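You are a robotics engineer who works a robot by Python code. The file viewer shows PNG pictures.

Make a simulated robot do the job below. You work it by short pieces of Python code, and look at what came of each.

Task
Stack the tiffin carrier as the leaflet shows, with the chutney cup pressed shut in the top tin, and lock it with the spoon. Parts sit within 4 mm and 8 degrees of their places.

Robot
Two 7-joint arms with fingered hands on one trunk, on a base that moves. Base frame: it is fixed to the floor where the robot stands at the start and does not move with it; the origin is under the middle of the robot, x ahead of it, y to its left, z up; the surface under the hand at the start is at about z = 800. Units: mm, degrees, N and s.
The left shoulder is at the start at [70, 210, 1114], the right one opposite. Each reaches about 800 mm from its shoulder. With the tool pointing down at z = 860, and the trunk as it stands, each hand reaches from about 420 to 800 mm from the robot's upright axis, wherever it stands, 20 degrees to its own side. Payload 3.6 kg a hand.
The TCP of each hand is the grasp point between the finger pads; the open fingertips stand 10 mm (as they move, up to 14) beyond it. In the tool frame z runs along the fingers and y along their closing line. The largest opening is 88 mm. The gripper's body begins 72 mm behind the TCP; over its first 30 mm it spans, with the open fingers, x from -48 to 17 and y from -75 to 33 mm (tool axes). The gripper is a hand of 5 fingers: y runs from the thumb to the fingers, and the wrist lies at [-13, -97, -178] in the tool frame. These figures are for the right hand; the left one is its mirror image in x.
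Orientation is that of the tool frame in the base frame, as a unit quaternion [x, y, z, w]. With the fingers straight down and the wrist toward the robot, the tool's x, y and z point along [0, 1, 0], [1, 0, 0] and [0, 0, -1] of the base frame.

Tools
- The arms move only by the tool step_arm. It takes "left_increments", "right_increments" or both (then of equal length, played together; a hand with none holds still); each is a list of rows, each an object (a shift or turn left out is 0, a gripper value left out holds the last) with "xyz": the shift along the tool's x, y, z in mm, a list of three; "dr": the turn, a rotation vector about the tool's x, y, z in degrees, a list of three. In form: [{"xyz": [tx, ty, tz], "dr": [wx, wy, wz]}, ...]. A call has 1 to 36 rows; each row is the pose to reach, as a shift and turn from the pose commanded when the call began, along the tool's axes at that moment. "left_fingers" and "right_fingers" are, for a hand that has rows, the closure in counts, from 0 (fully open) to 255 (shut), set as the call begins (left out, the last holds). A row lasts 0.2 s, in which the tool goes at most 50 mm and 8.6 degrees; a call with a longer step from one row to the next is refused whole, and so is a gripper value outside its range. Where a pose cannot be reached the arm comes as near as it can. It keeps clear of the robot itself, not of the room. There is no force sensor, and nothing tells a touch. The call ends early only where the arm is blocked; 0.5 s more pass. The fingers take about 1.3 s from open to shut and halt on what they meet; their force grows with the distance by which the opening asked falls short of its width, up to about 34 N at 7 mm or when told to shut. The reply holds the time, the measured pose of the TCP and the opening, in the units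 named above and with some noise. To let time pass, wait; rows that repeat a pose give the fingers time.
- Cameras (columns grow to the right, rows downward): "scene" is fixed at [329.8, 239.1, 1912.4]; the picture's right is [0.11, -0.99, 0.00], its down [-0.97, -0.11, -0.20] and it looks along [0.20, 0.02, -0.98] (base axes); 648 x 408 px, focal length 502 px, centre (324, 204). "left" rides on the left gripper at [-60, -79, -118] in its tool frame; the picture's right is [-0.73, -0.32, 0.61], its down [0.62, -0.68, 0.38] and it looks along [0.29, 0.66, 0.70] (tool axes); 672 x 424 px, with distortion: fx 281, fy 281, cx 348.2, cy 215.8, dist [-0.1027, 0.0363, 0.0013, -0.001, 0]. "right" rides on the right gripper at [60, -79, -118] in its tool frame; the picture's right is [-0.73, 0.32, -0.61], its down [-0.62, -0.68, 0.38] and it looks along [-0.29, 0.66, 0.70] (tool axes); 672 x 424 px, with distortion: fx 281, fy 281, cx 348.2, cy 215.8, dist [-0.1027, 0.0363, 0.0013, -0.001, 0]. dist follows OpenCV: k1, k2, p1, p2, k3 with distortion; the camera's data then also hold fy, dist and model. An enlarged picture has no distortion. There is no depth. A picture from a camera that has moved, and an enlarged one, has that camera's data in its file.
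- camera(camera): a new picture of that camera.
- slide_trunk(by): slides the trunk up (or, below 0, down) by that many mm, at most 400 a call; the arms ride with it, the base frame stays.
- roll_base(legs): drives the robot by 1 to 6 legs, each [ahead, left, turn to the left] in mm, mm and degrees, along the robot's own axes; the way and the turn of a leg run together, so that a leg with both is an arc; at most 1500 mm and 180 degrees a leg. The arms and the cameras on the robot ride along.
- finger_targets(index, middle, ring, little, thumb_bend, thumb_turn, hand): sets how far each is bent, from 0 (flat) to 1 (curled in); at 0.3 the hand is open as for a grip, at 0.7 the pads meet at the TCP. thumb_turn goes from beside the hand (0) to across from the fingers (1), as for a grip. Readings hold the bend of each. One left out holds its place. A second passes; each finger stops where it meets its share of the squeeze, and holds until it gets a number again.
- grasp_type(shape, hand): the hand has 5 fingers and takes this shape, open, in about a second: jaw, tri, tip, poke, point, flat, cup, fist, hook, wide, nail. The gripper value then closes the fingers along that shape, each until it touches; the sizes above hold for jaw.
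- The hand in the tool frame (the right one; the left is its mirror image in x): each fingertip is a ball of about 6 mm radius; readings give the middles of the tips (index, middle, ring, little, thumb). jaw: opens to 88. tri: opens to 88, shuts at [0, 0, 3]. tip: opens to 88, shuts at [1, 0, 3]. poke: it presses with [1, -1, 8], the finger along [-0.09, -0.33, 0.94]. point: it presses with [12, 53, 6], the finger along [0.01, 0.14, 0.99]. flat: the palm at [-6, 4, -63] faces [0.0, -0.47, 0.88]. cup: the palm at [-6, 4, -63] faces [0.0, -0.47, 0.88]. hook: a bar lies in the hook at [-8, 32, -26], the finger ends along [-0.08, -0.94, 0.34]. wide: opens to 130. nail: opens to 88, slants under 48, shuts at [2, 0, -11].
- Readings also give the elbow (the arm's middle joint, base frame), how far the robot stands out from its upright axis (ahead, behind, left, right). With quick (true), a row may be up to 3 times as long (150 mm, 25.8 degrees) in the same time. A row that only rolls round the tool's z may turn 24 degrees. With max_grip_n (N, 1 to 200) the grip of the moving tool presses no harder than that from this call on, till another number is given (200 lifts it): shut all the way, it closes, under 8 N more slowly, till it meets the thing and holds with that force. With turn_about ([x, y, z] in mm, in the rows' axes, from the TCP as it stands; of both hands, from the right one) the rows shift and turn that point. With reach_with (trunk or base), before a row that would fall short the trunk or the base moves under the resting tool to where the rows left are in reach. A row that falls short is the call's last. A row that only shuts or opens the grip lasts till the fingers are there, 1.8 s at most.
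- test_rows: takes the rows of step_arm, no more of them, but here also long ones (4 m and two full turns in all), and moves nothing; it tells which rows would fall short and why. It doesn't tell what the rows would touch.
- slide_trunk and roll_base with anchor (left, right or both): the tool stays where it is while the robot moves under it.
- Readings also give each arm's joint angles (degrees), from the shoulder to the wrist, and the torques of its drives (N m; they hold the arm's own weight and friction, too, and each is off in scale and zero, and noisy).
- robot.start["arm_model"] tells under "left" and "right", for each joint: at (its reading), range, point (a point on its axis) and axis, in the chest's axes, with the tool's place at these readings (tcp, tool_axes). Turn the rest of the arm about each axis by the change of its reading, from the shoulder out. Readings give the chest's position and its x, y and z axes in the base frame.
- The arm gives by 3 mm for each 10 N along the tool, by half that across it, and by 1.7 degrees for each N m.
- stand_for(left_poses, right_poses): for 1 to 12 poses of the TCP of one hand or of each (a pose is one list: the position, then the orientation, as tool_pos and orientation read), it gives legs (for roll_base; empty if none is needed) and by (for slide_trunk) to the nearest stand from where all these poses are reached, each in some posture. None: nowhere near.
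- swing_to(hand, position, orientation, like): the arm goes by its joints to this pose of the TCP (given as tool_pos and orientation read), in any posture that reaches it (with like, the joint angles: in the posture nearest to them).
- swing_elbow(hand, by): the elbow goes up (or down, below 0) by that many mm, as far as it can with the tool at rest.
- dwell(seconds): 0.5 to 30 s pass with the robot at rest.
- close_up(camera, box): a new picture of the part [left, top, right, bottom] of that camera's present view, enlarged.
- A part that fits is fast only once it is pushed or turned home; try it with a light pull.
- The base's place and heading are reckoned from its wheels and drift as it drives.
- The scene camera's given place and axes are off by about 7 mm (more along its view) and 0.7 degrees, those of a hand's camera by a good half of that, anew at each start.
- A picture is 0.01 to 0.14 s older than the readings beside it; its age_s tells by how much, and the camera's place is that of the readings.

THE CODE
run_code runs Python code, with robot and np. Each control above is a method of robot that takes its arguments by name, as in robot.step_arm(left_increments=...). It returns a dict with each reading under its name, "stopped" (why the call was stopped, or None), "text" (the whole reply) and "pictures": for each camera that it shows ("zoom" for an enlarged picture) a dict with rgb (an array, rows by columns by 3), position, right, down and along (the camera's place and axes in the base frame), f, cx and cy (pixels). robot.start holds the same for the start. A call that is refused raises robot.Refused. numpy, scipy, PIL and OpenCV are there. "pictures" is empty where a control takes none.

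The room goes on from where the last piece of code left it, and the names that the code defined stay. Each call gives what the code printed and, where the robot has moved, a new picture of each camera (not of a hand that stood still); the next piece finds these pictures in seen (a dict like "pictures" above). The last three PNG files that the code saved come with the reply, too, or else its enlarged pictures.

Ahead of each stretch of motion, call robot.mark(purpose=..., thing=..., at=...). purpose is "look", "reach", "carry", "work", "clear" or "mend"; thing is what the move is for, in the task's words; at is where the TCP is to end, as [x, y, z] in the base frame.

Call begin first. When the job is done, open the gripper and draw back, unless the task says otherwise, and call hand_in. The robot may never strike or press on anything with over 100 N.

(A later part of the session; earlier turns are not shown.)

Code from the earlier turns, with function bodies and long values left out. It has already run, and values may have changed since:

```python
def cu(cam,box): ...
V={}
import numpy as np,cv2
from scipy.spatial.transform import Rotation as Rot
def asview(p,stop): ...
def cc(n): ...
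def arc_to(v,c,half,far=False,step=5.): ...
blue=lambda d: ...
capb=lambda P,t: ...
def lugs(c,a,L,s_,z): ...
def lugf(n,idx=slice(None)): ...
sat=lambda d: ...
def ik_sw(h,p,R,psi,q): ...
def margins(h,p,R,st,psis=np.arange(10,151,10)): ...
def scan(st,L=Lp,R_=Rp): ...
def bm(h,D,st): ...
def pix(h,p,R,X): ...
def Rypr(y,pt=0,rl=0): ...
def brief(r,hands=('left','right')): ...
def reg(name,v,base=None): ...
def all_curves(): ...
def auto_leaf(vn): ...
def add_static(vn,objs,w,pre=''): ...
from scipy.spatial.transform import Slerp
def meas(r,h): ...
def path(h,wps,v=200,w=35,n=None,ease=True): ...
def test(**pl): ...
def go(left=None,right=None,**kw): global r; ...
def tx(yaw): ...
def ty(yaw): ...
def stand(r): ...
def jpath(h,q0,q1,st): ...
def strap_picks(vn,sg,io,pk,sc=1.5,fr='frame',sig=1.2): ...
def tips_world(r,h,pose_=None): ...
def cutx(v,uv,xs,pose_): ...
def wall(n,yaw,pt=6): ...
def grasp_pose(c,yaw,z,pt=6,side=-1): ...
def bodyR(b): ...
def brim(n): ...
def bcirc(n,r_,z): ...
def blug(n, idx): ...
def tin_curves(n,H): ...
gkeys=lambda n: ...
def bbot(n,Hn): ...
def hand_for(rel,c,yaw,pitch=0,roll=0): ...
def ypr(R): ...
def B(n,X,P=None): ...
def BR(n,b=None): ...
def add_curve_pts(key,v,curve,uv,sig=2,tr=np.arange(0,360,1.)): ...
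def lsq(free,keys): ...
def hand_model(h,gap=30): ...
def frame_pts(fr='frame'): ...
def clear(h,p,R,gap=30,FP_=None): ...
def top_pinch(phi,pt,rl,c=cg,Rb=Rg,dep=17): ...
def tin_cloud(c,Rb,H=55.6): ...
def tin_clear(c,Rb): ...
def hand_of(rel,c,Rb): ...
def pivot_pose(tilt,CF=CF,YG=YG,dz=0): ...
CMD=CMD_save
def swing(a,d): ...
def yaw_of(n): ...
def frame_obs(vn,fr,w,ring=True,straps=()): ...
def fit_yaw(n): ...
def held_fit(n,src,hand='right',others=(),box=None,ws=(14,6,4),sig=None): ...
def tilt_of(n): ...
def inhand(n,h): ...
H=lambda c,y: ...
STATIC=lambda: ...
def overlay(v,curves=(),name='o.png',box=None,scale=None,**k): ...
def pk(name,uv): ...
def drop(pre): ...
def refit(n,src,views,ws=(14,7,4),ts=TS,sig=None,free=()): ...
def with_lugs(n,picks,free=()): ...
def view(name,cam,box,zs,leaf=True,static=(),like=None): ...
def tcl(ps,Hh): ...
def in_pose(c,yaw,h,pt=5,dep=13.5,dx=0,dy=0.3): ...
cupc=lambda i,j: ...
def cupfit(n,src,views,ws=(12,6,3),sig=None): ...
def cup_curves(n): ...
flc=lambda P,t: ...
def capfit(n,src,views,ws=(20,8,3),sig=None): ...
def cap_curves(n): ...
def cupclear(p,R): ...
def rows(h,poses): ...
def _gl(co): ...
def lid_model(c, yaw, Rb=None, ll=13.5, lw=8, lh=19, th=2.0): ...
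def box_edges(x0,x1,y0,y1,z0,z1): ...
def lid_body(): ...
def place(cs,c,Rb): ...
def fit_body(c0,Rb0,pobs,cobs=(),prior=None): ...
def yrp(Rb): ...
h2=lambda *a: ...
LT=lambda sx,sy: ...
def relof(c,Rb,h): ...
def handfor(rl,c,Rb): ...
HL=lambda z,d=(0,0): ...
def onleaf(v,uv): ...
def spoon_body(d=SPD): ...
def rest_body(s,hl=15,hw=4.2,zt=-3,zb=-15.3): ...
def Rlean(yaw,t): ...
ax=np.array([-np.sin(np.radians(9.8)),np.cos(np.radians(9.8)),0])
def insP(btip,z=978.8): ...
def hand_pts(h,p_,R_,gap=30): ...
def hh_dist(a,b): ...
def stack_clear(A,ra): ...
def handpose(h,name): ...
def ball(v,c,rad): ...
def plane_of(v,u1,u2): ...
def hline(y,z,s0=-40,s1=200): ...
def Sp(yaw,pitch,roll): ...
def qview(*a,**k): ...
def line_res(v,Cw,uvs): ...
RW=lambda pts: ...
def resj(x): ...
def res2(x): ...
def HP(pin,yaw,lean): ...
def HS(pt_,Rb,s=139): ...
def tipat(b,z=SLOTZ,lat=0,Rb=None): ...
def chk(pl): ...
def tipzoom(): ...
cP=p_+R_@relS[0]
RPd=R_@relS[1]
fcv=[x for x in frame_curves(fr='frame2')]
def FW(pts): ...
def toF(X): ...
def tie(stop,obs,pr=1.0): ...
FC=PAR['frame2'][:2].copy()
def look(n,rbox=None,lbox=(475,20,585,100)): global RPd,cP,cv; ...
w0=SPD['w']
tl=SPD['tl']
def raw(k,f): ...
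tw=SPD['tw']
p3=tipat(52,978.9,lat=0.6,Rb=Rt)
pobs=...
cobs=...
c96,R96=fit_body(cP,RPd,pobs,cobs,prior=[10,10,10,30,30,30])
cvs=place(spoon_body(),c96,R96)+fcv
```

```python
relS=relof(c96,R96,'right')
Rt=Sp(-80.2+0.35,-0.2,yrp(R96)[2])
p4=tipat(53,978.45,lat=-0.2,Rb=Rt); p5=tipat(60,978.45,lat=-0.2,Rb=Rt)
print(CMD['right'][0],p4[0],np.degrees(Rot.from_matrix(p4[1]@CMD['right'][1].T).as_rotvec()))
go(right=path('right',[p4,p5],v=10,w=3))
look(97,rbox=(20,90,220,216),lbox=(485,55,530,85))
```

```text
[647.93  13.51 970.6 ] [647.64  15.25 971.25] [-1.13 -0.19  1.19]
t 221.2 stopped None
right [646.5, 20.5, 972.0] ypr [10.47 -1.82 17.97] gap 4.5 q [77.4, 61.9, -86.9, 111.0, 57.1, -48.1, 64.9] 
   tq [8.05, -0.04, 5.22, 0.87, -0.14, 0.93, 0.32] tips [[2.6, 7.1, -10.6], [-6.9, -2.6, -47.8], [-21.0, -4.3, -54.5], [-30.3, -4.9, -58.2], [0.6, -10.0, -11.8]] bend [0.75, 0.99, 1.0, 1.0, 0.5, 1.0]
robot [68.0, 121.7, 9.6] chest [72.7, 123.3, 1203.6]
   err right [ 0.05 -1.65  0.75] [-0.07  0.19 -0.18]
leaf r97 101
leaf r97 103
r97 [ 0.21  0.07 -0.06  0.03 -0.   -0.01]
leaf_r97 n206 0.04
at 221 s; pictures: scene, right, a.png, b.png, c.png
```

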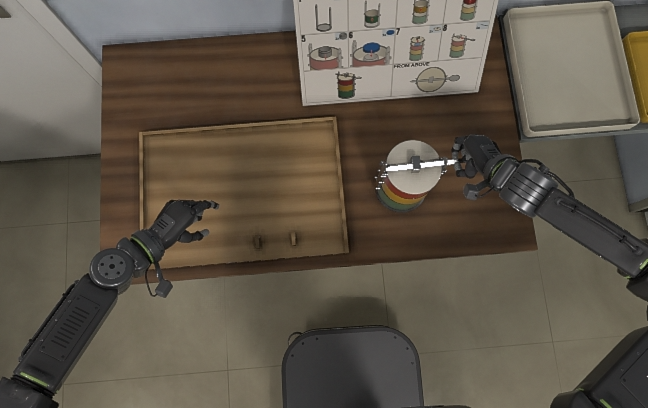

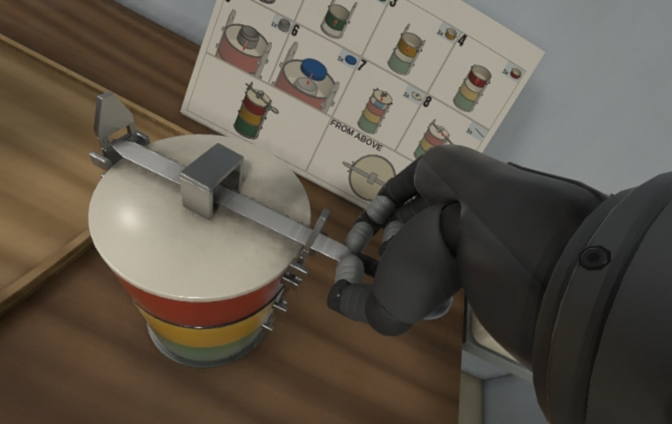

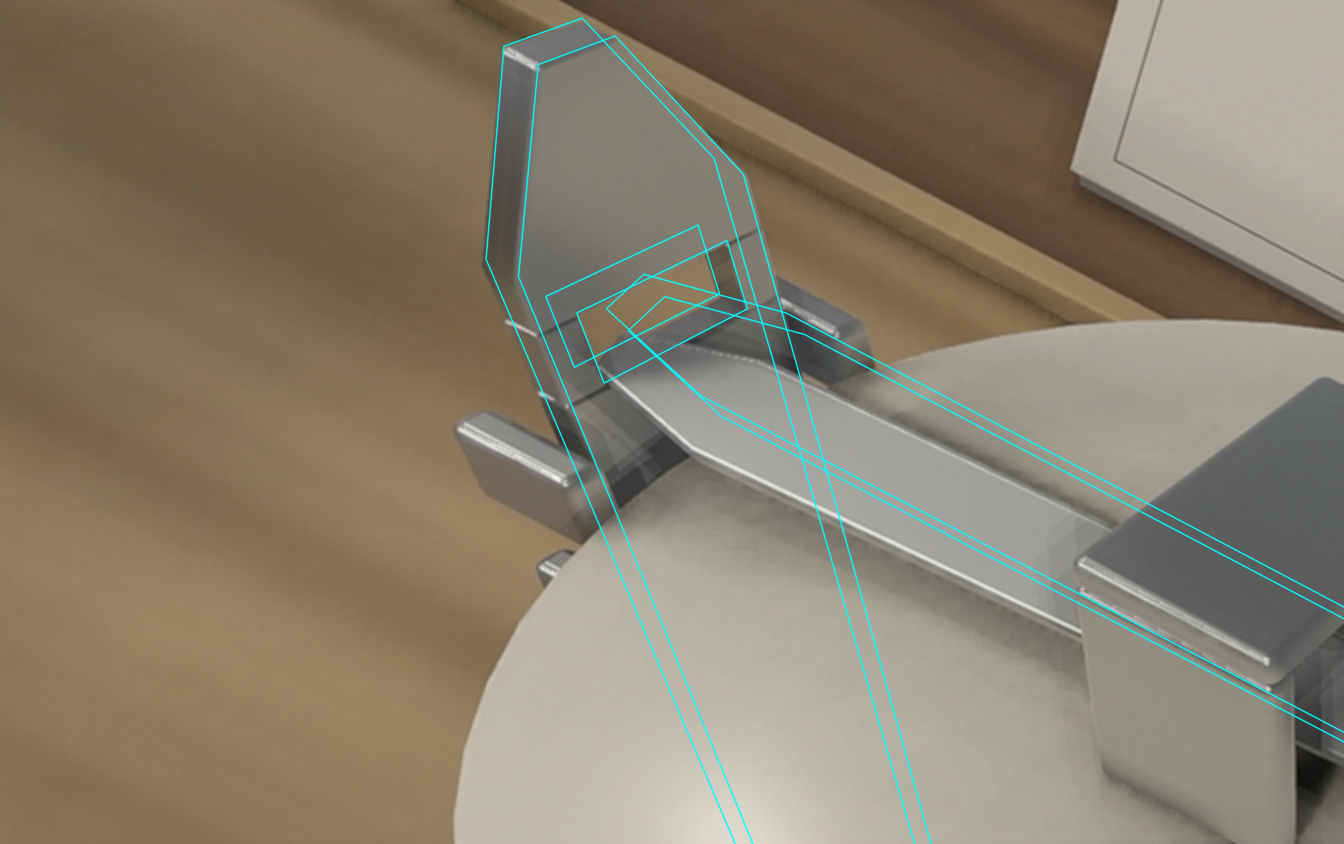

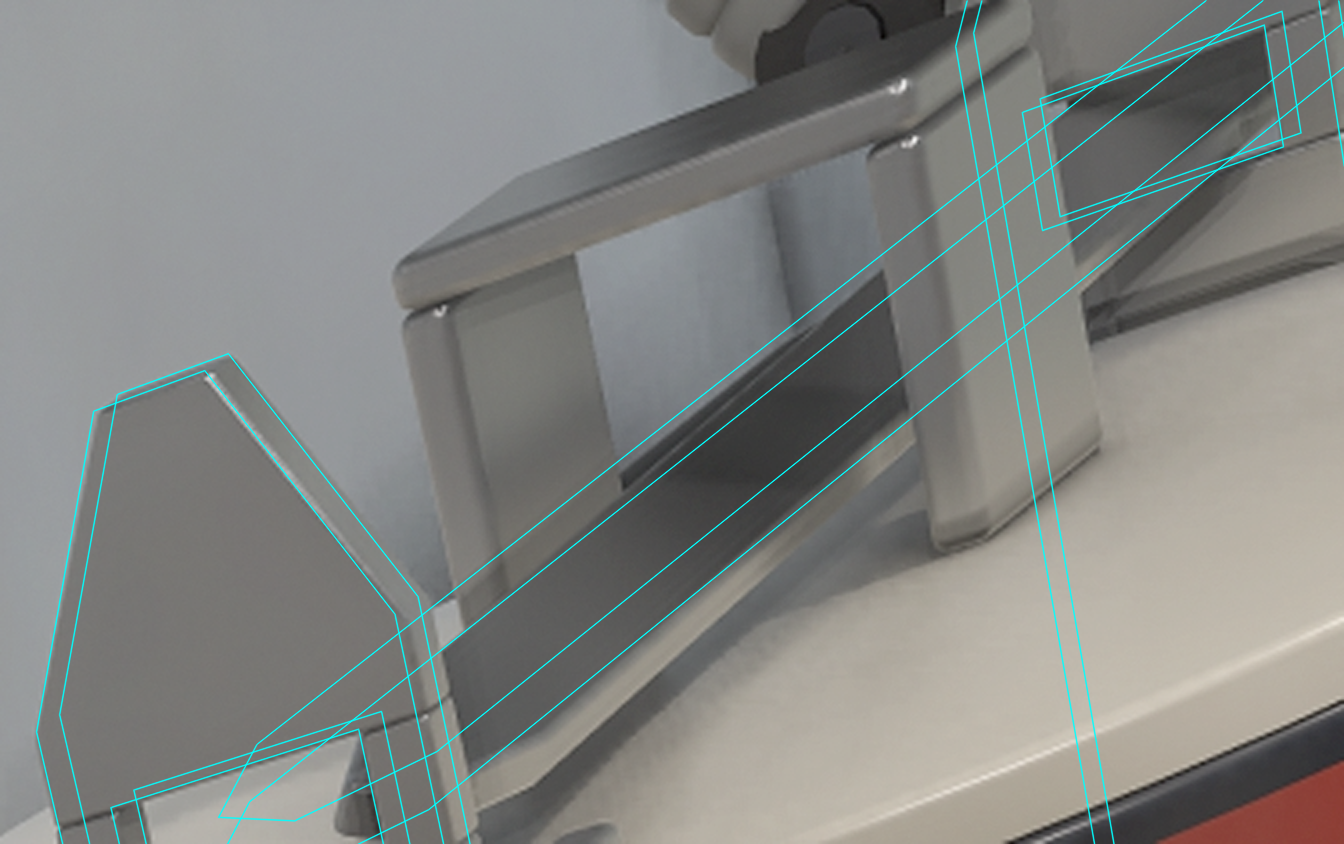

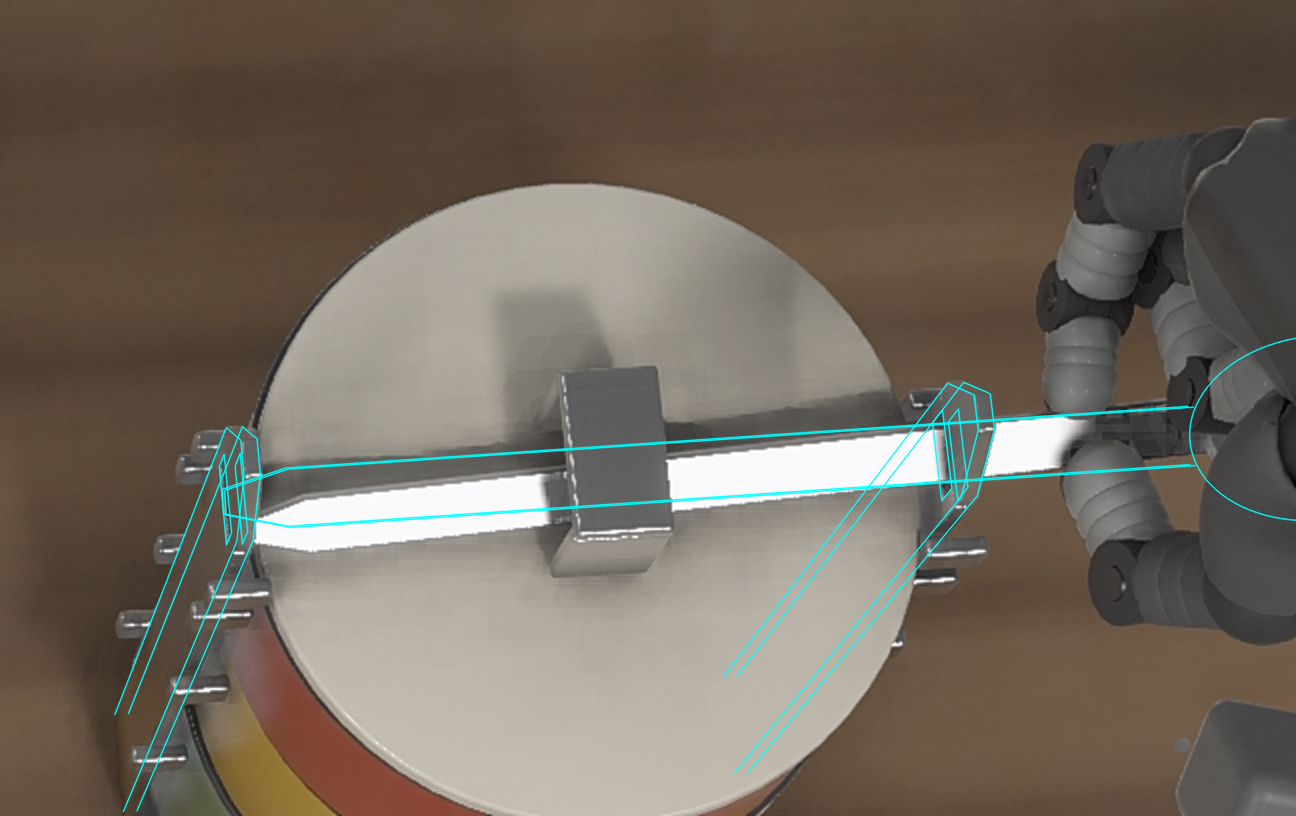

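```python
V['r97c']=asview(cu('right',[70,105,182,176]),'r97')
V['r97b']=asview(cu('right',[200,170,400,296]),'r97')
V['l97b']=asview(cu('left',[483,62,533,94]),'l91')
raw('r97c','a.png'); raw('r97b','b.png'); raw('l97b','c.png')
```

```text
at 221 s; pictures: a.png, b.png, c.png
```

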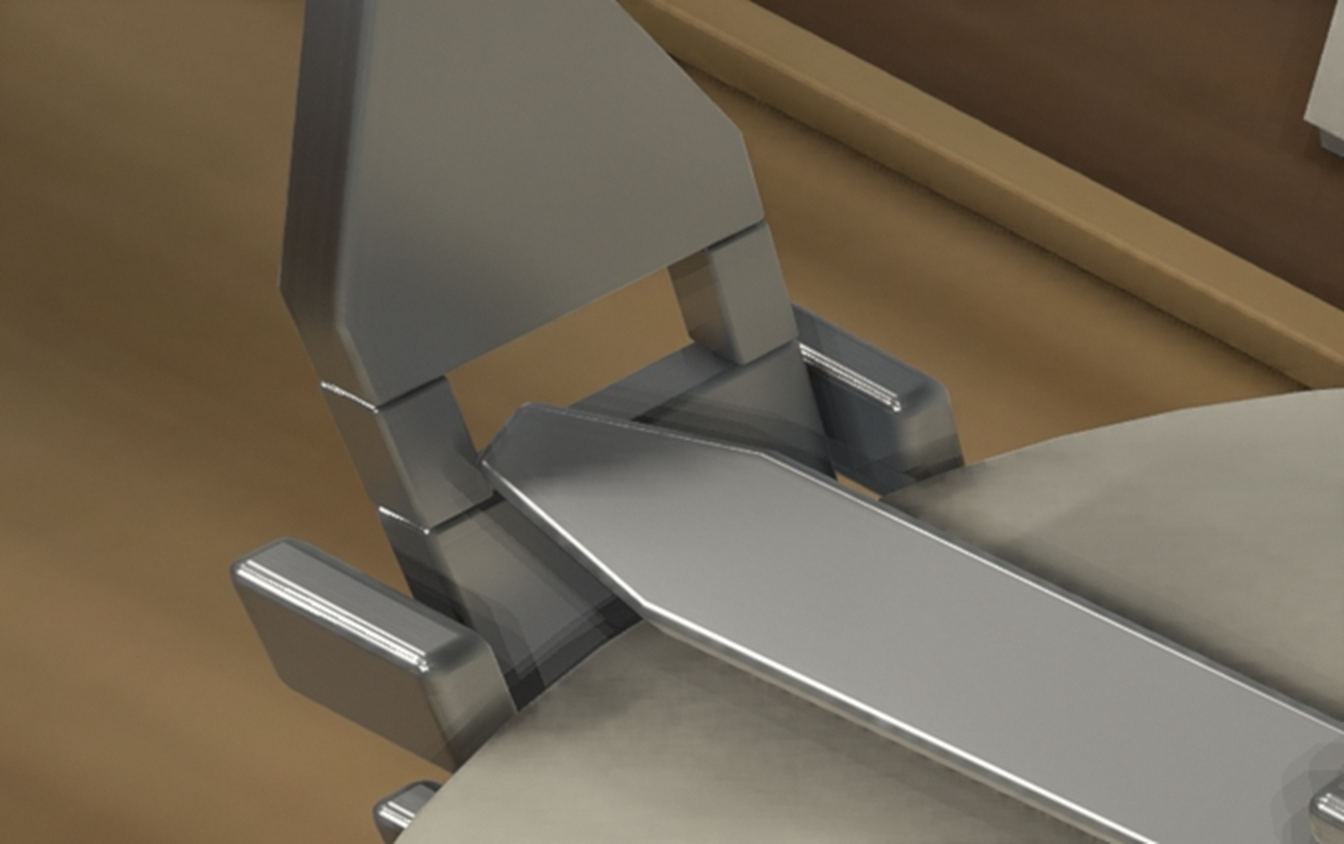

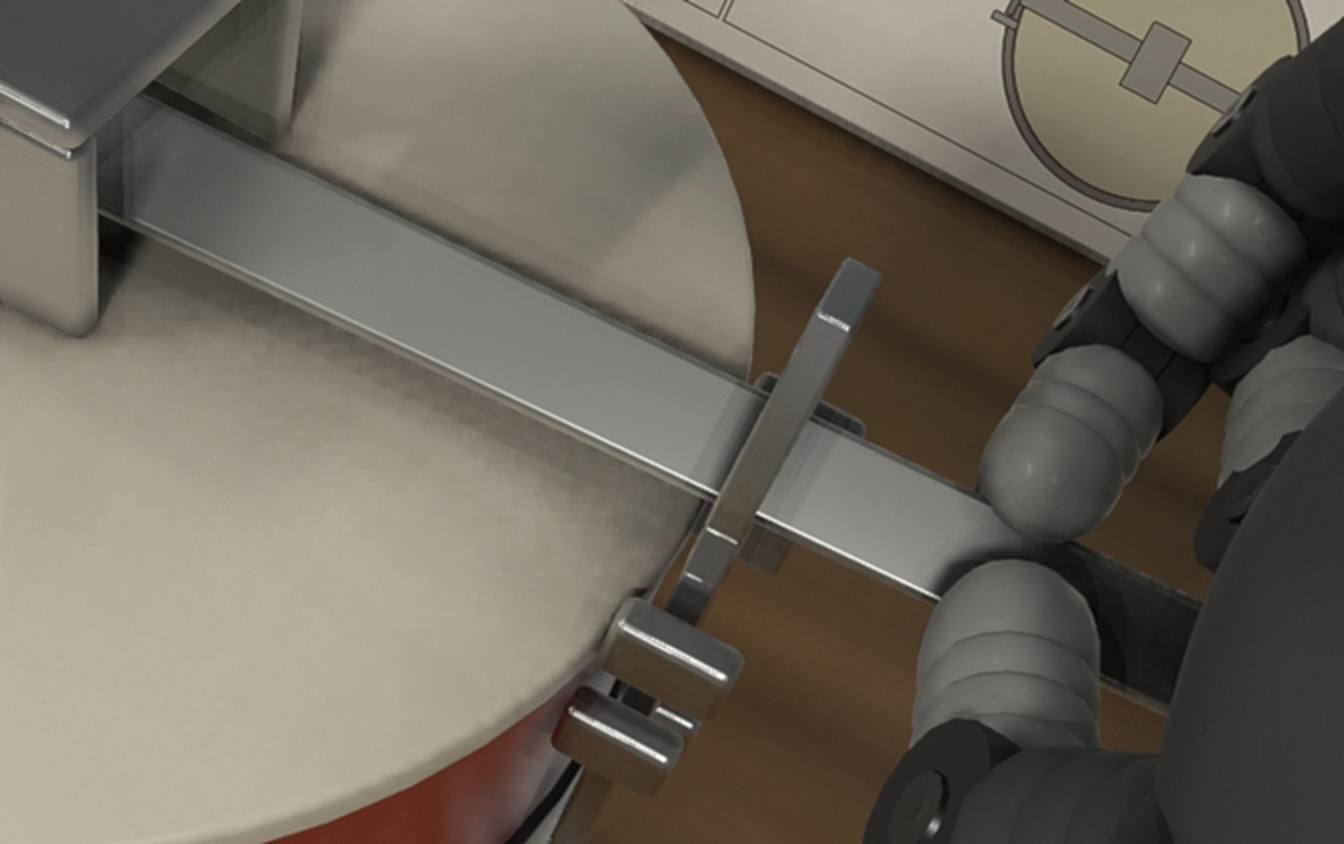

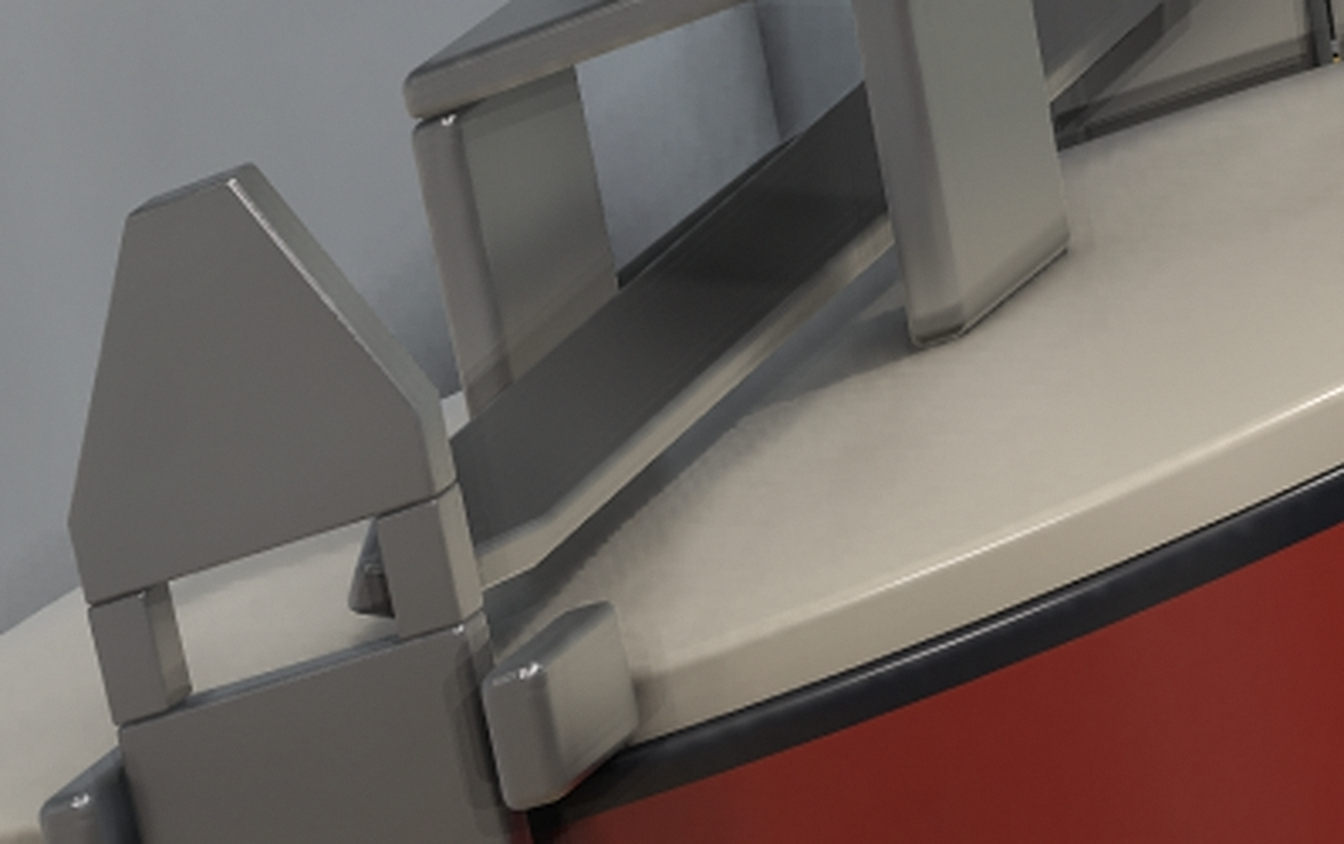

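```python
pobs=[('r97c',[tl,-w0,0],h2(640,606)),('r97c',[0,-tw,0],h2(477,462)),('r97c',[0,tw,0],h2(522,400)),
      ('s97',[tl,w0,0],h2(304,495)),('s97',[tl,-w0,0],h2(308,552)),('l97b',[tl,-w0,-3],h2(545,565)),('l97b',[0,tw,-3],h2(346,612))]
cobs=[('r97c',hline(-w0,0,0,157),[h2(800,686),h2(1100,829)]),
      ('r97c',hline(w0,0,0,157),[h2(880,502),h2(1300,713)]),
      ('r97b',hline(-w0,0,0,157),[h2(140,226),h2(400,348),h2(705,494),h2(770,521),h2(930,598)]),
      ('r97b',hline(w0,0,0,157),[h2(200,122),h2(500,268),h2(750,389),h2(830,425),h2(970,492),h2(1100,555),h2(1190,598)]),
      ('s97',hline(w0,0,0,157),[h2(400,485),h2(700,453),h2(900,432),h2(1040,417)]),
      ('s97',hline(-w0,0,0,157),[h2(400,542),h2(700,509),h2(900,487),h2(1040,474)]),
      ('l97b',hline(w0,0,0,157),[h2(455,433),h2(610,297),h2(860,84)]),
      ('l97b',hline(-w0,-3,0,157),[h2(600,510),h2(750,375),h2(890,246)])]
c97,R97=fit_body(cP,RPd,pobs,cobs,prior=[10,10,10,30,30,30])
for s in (0,57,116,139,199):
    print(s,np.round(toF(c97+R97@[s,0,-1.5]),2),np.round(toF(cP+RPd@[s,0,-1.5]),2))
print(yrp(R97))
for X in ([0,-tw,0],[0,-tw,-3],[0,tw,0],[0,tw,-3]): print(X,np.round(toF(c97+R97@X),2))
cvs=place(spoon_body(),c97,R97)+fcv
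overlay(V['r97c'],cvs,'a.png',[0,0,672,424],2); overlay(V['l97b'],cvs,'b.png',[0,0,672,424],2); overlay(V['s97'],cvs,'c.png',[0,0,648,408],2)
```

```text
res [ 0.04  0.22 -0.86 -0.15  0.24 -0.29  0.27  0.02  0.44  0.2  -0.12 -0.21 -0.15  0.86  0.03  0.06  0.02  0.45 -0.03 -0.13 -0.04 -0.33 -0.25  0.    0.15  0.23
  0.05  0.03  0.08  0.06  0.02  0.12  0.24  0.27 -0.25 -0.32 -0.36  0.01 -0.06 -0.14  0.13 -0.05 -0.   -0.14 -0.09 -0.07 -0.02 -0.   -0.01  0.01]
0 [ -5.04  57.11 977.36] [ -0.2   60.   978.45]
57 [ -2.53   0.18 978.24] [  0.15   3.   978.65]
116 [  0.08 -58.76 979.15] [  0.51 -56.   978.85]
139 [  1.09 -81.74 979.5 ] [  0.65 -79.   978.94]
199 [   3.74 -141.67  980.43] [   1.02 -139.    979.14]
[-77.67  -0.88  20.67]
[0, -2.0, 0] [ -7.44  57.02 978.06]
[0, -2.0, -3] [ -6.38  57.02 975.25]
[0, 2.0, 0] [ -3.7   57.2  979.47]
[0, 2.0, -3] [ -2.64  57.21 976.66]
at 221 s; pictures: a.png, b.png, c.png
```

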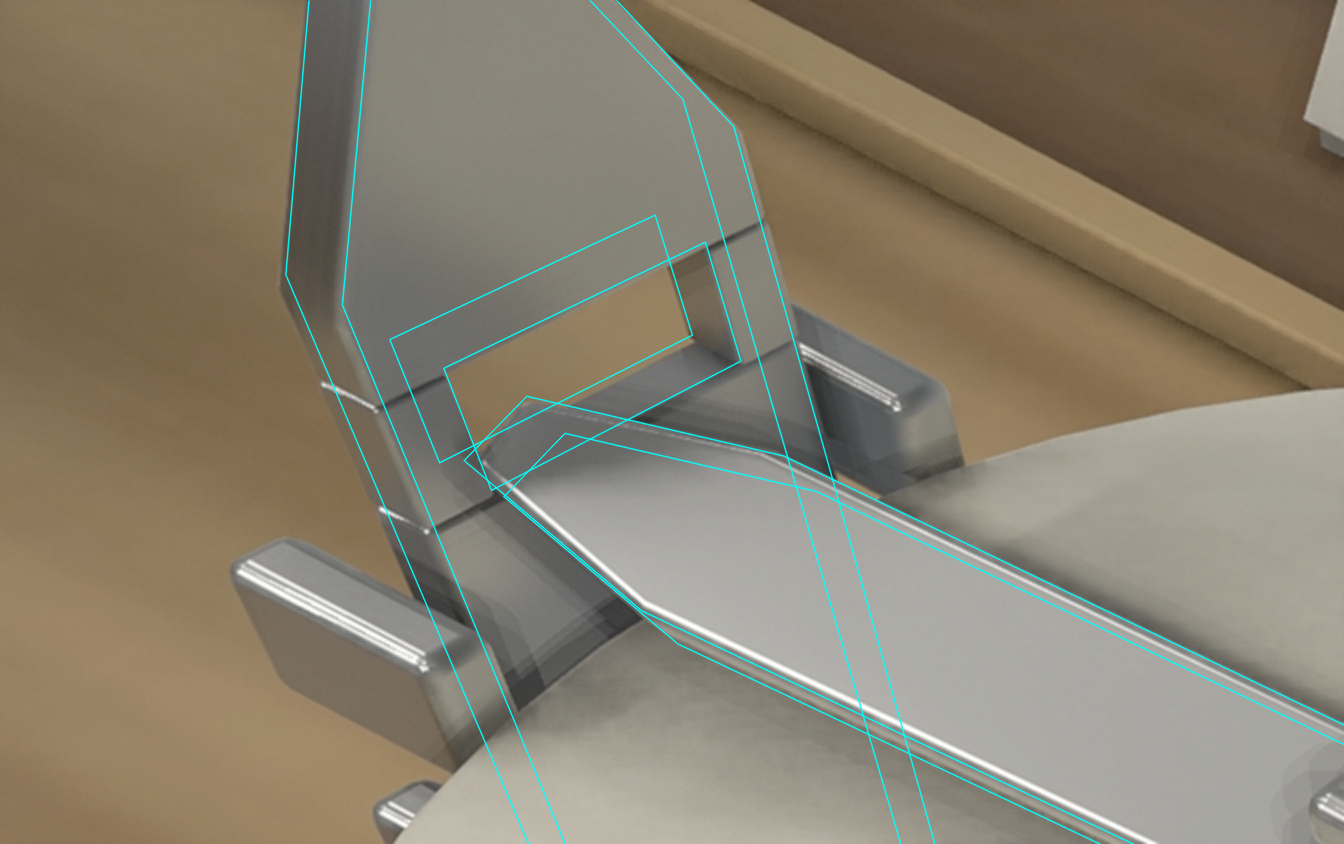

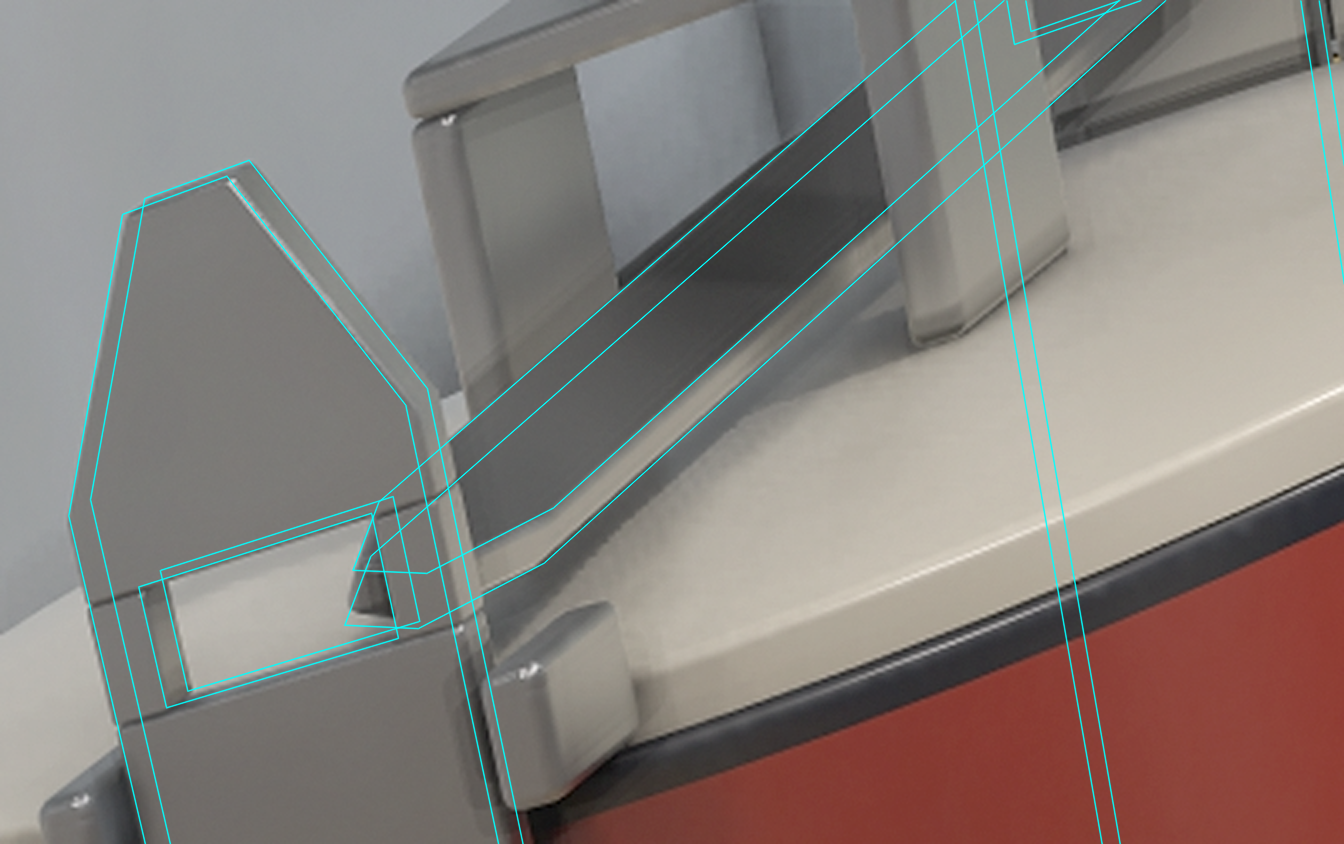

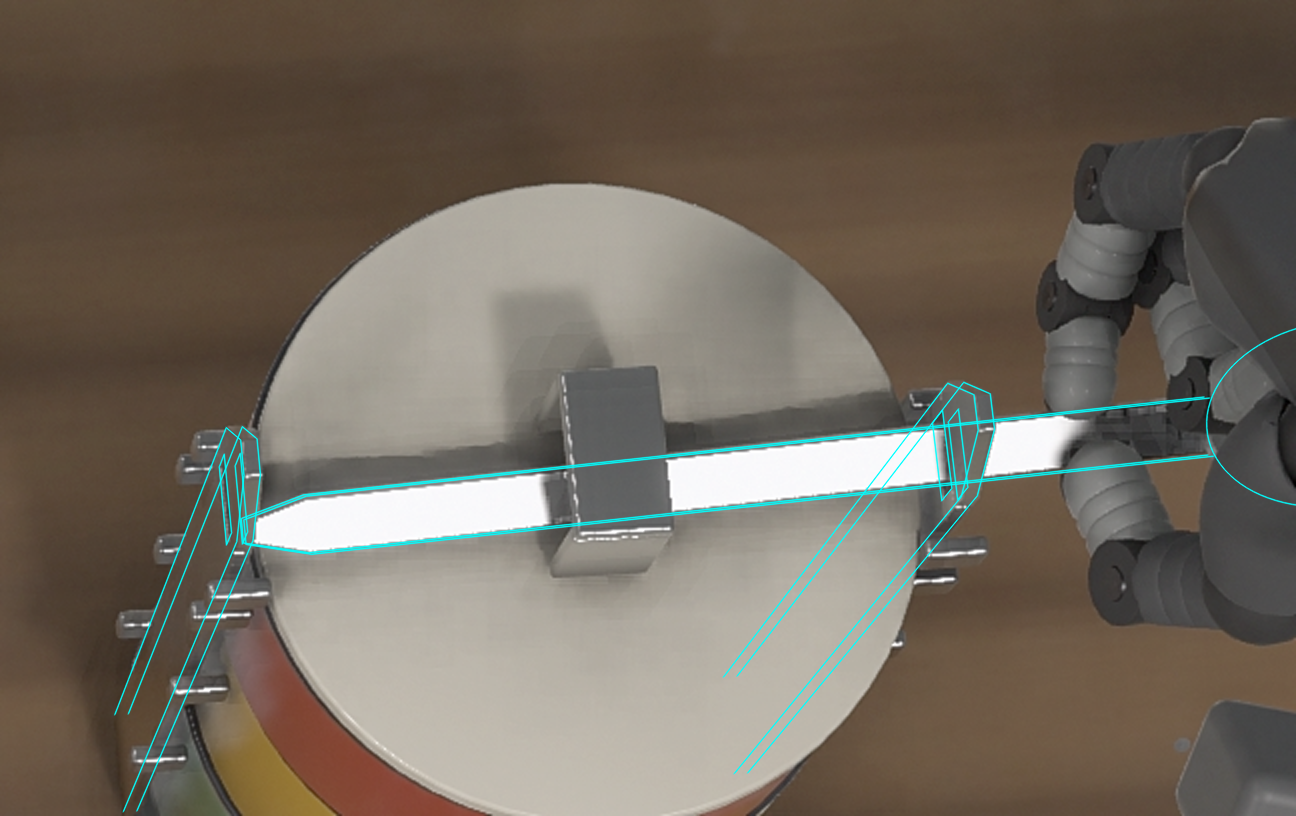

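```python
relS=relof(c97,R97,'right')
Rt=Sp(-77.67-1.4,-0.35,yrp(R97)[2])
# keep the point in the right slot (s=116) at lat 0, z 979.1
def slotat(b,Rb,z=979.1,lat=0.0):
    s=b+58.5
    return HS(np.array([*FC,z])+ax*(-58.5)+lat*np.array([ax[1],-ax[0],0]),Rb,s=s)
p6=slotat(54.6,Rt)
print(CMD['right'][0],p6[0],np.degrees(Rot.from_matrix(p6[1]@CMD['right'][1].T).as_rotvec()))
go(right=path('right',[p6],v=10,w=4))
look(98,rbox=(70,105,182,176),lbox=(483,62,533,94))
```

```text
[646.45  22.15 971.25] [646.43  19.46 971.05] [ 0.52  0.1  -1.4 ]
t 222.8 stopped None
right [645.2, 17.3, 971.9] ypr [ 9.44 -2.04 18.61] gap 4.5 q [76.9, 62.5, -86.7, 111.4, 56.5, -48.0, 66.2] 
   tq [8.75, 3.02, 6.08, 0.08, -0.38, 0.6, 0.19] tips [[2.5, 6.1, -10.5], [-6.9, -2.6, -47.8], [-21.0, -4.3, -54.5], [-30.3, -4.9, -58.2], [3.4, -10.2, -10.8]] bend [0.75, 0.99, 1.0, 1.0, 0.5, 1.0]
robot [68.0, 121.8, 9.6] chest [72.7, 124.0, 1203.6]
   err right [-1.23 -2.16  0.85] [ 0.07 -0.02  0.21]
leaf r98 100
leaf r98 102
r98 [-0.65 -0.05  0.17  0.1   0.03 -0.06]
leaf_r98 n204 0.07
at 223 s; pictures: scene, a.png, b.png, c.png
```

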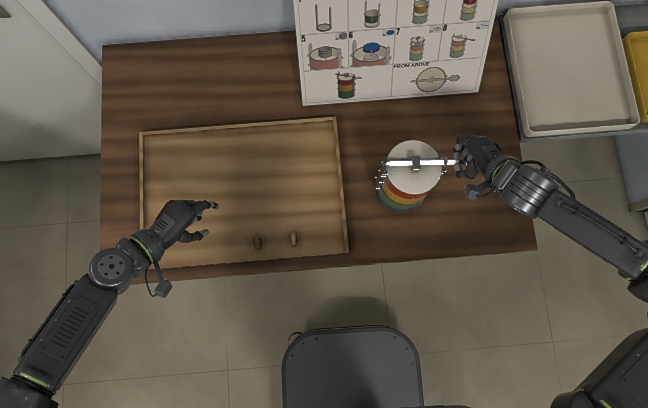

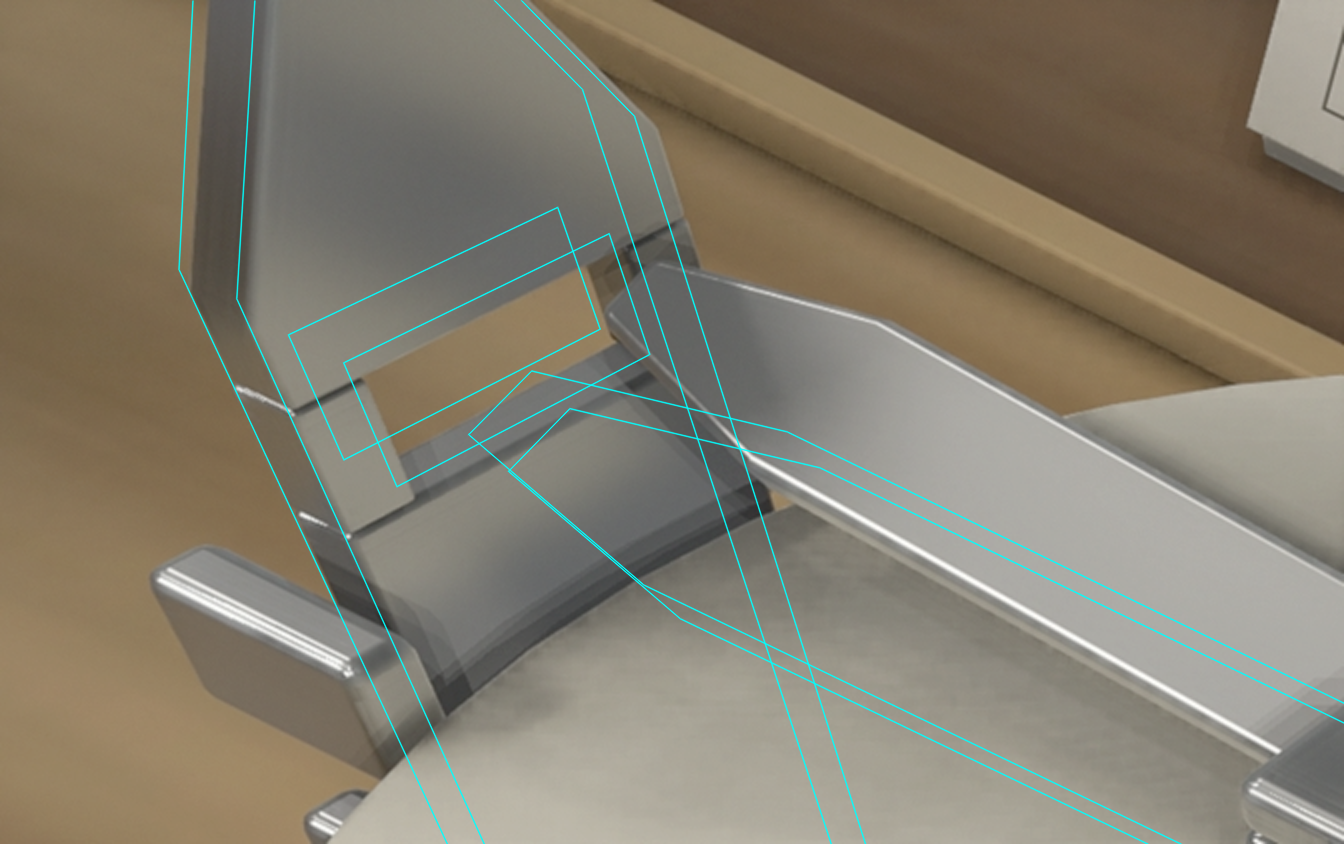

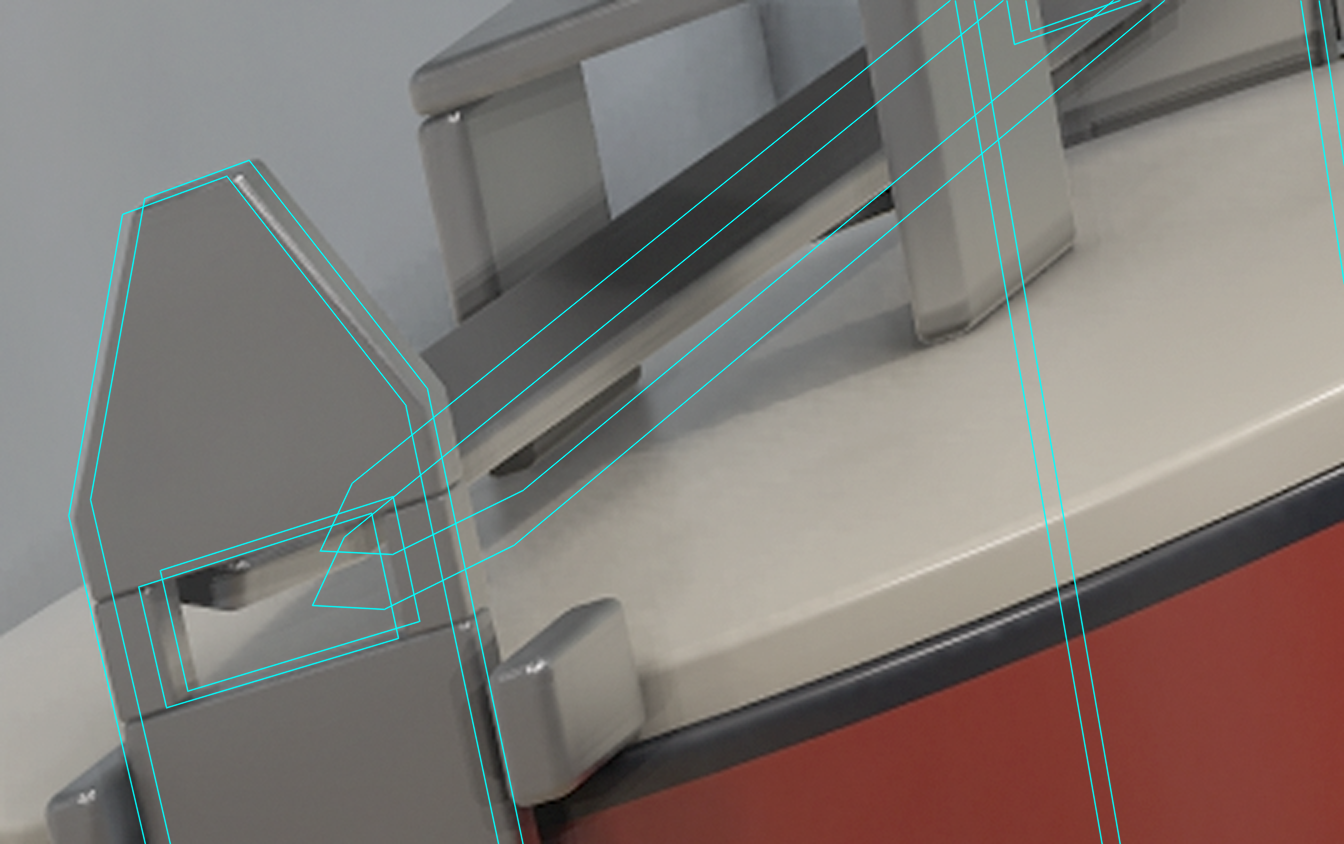

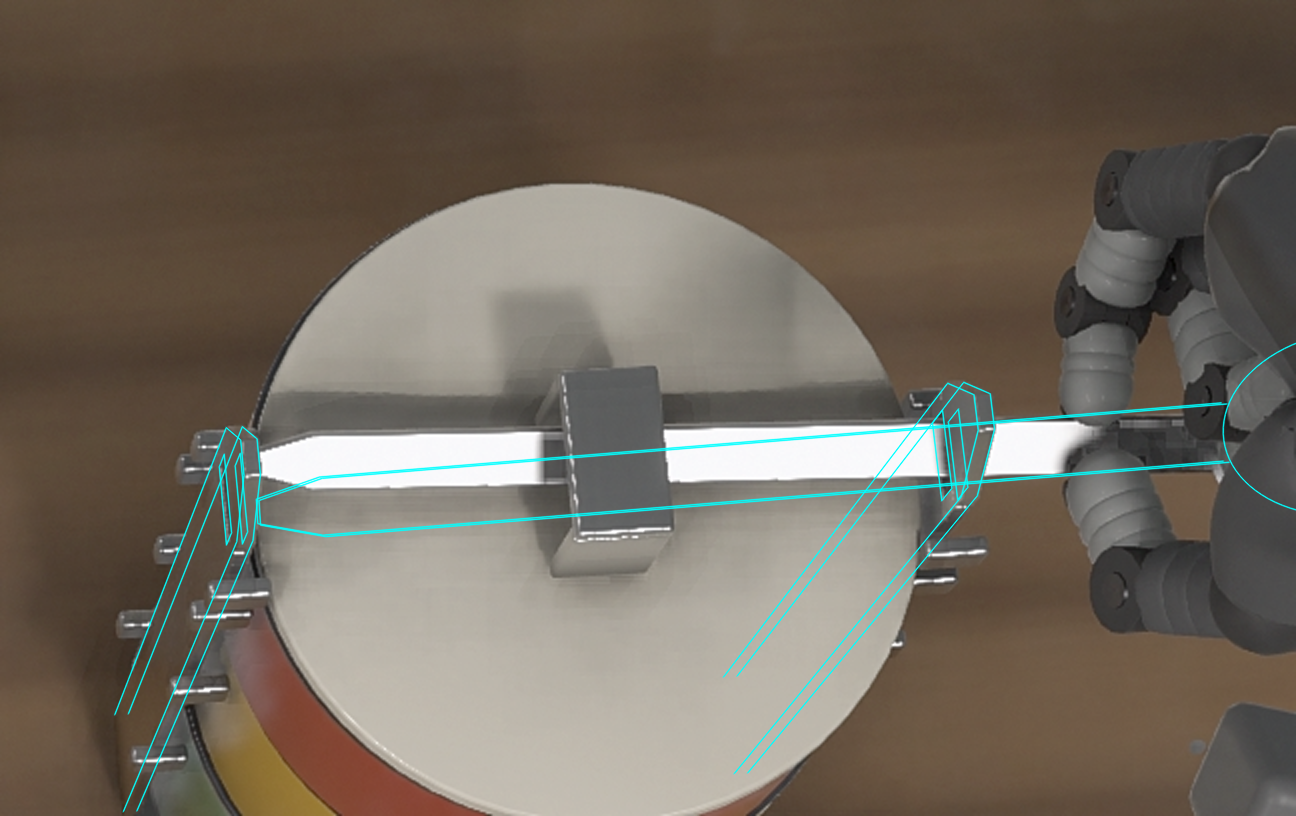

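```python
def blend(a,b,f):
    return (a[0]*(1-f)+b[0]*f, Slerp([0,1],Rot.from_matrix(np.array([a[1],b[1]])))(f).as_matrix())
axial=lambda p: (p-np.array([*FC,0]))@ax
pb=blend(p6,p5,0.3)
p7=(pb[0]+ax*(axial(p6[0])+6.5-axial(pb[0])),pb[1])
p7a=(pb[0]+ax*(axial(p6[0])+1.2-axial(pb[0])),pb[1])
print(p6[0],p7a[0],p7[0])
go(right=path('right',[p7a,p7],v=7,w=1.5))
look(99,rbox=(70,105,182,176),lbox=(483,62,533,94))
```

```text
[646.43  19.46 971.05] [646.37  20.66 971.11] [645.47  25.89 971.11]
t 224.5 stopped None
right [645.1, 22.0, 971.3] ypr [ 9.37 -2.03 18.62] gap 4.6 q [76.8, 61.7, -86.5, 111.6, 55.7, -48.6, 67.2] 
   tq [9.08, -0.4, 5.58, 0.82, -0.03, 1.08, 0.27] tips [[2.5, 6.1, -10.5], [-6.9, -2.6, -47.8], [-21.0, -4.3, -54.5], [-30.3, -4.9, -58.2], [2.3, -10.2, -11.5]] bend [0.75, 0.99, 1.0, 1.0, 0.5, 1.0]
robot [68.0, 121.7, 9.6] chest [72.7, 123.2, 1203.6]
   err right [-0.37 -3.89  0.19] [ 0.24  0.03 -0.28]
leaf r99 98
leaf r99 104
r99 [ 0.62  0.14 -0.61  0.01  0.03 -0.03]
leaf_r99 n208 0.06
at 225 s; pictures: scene, right, a.png, b.png, c.png
```

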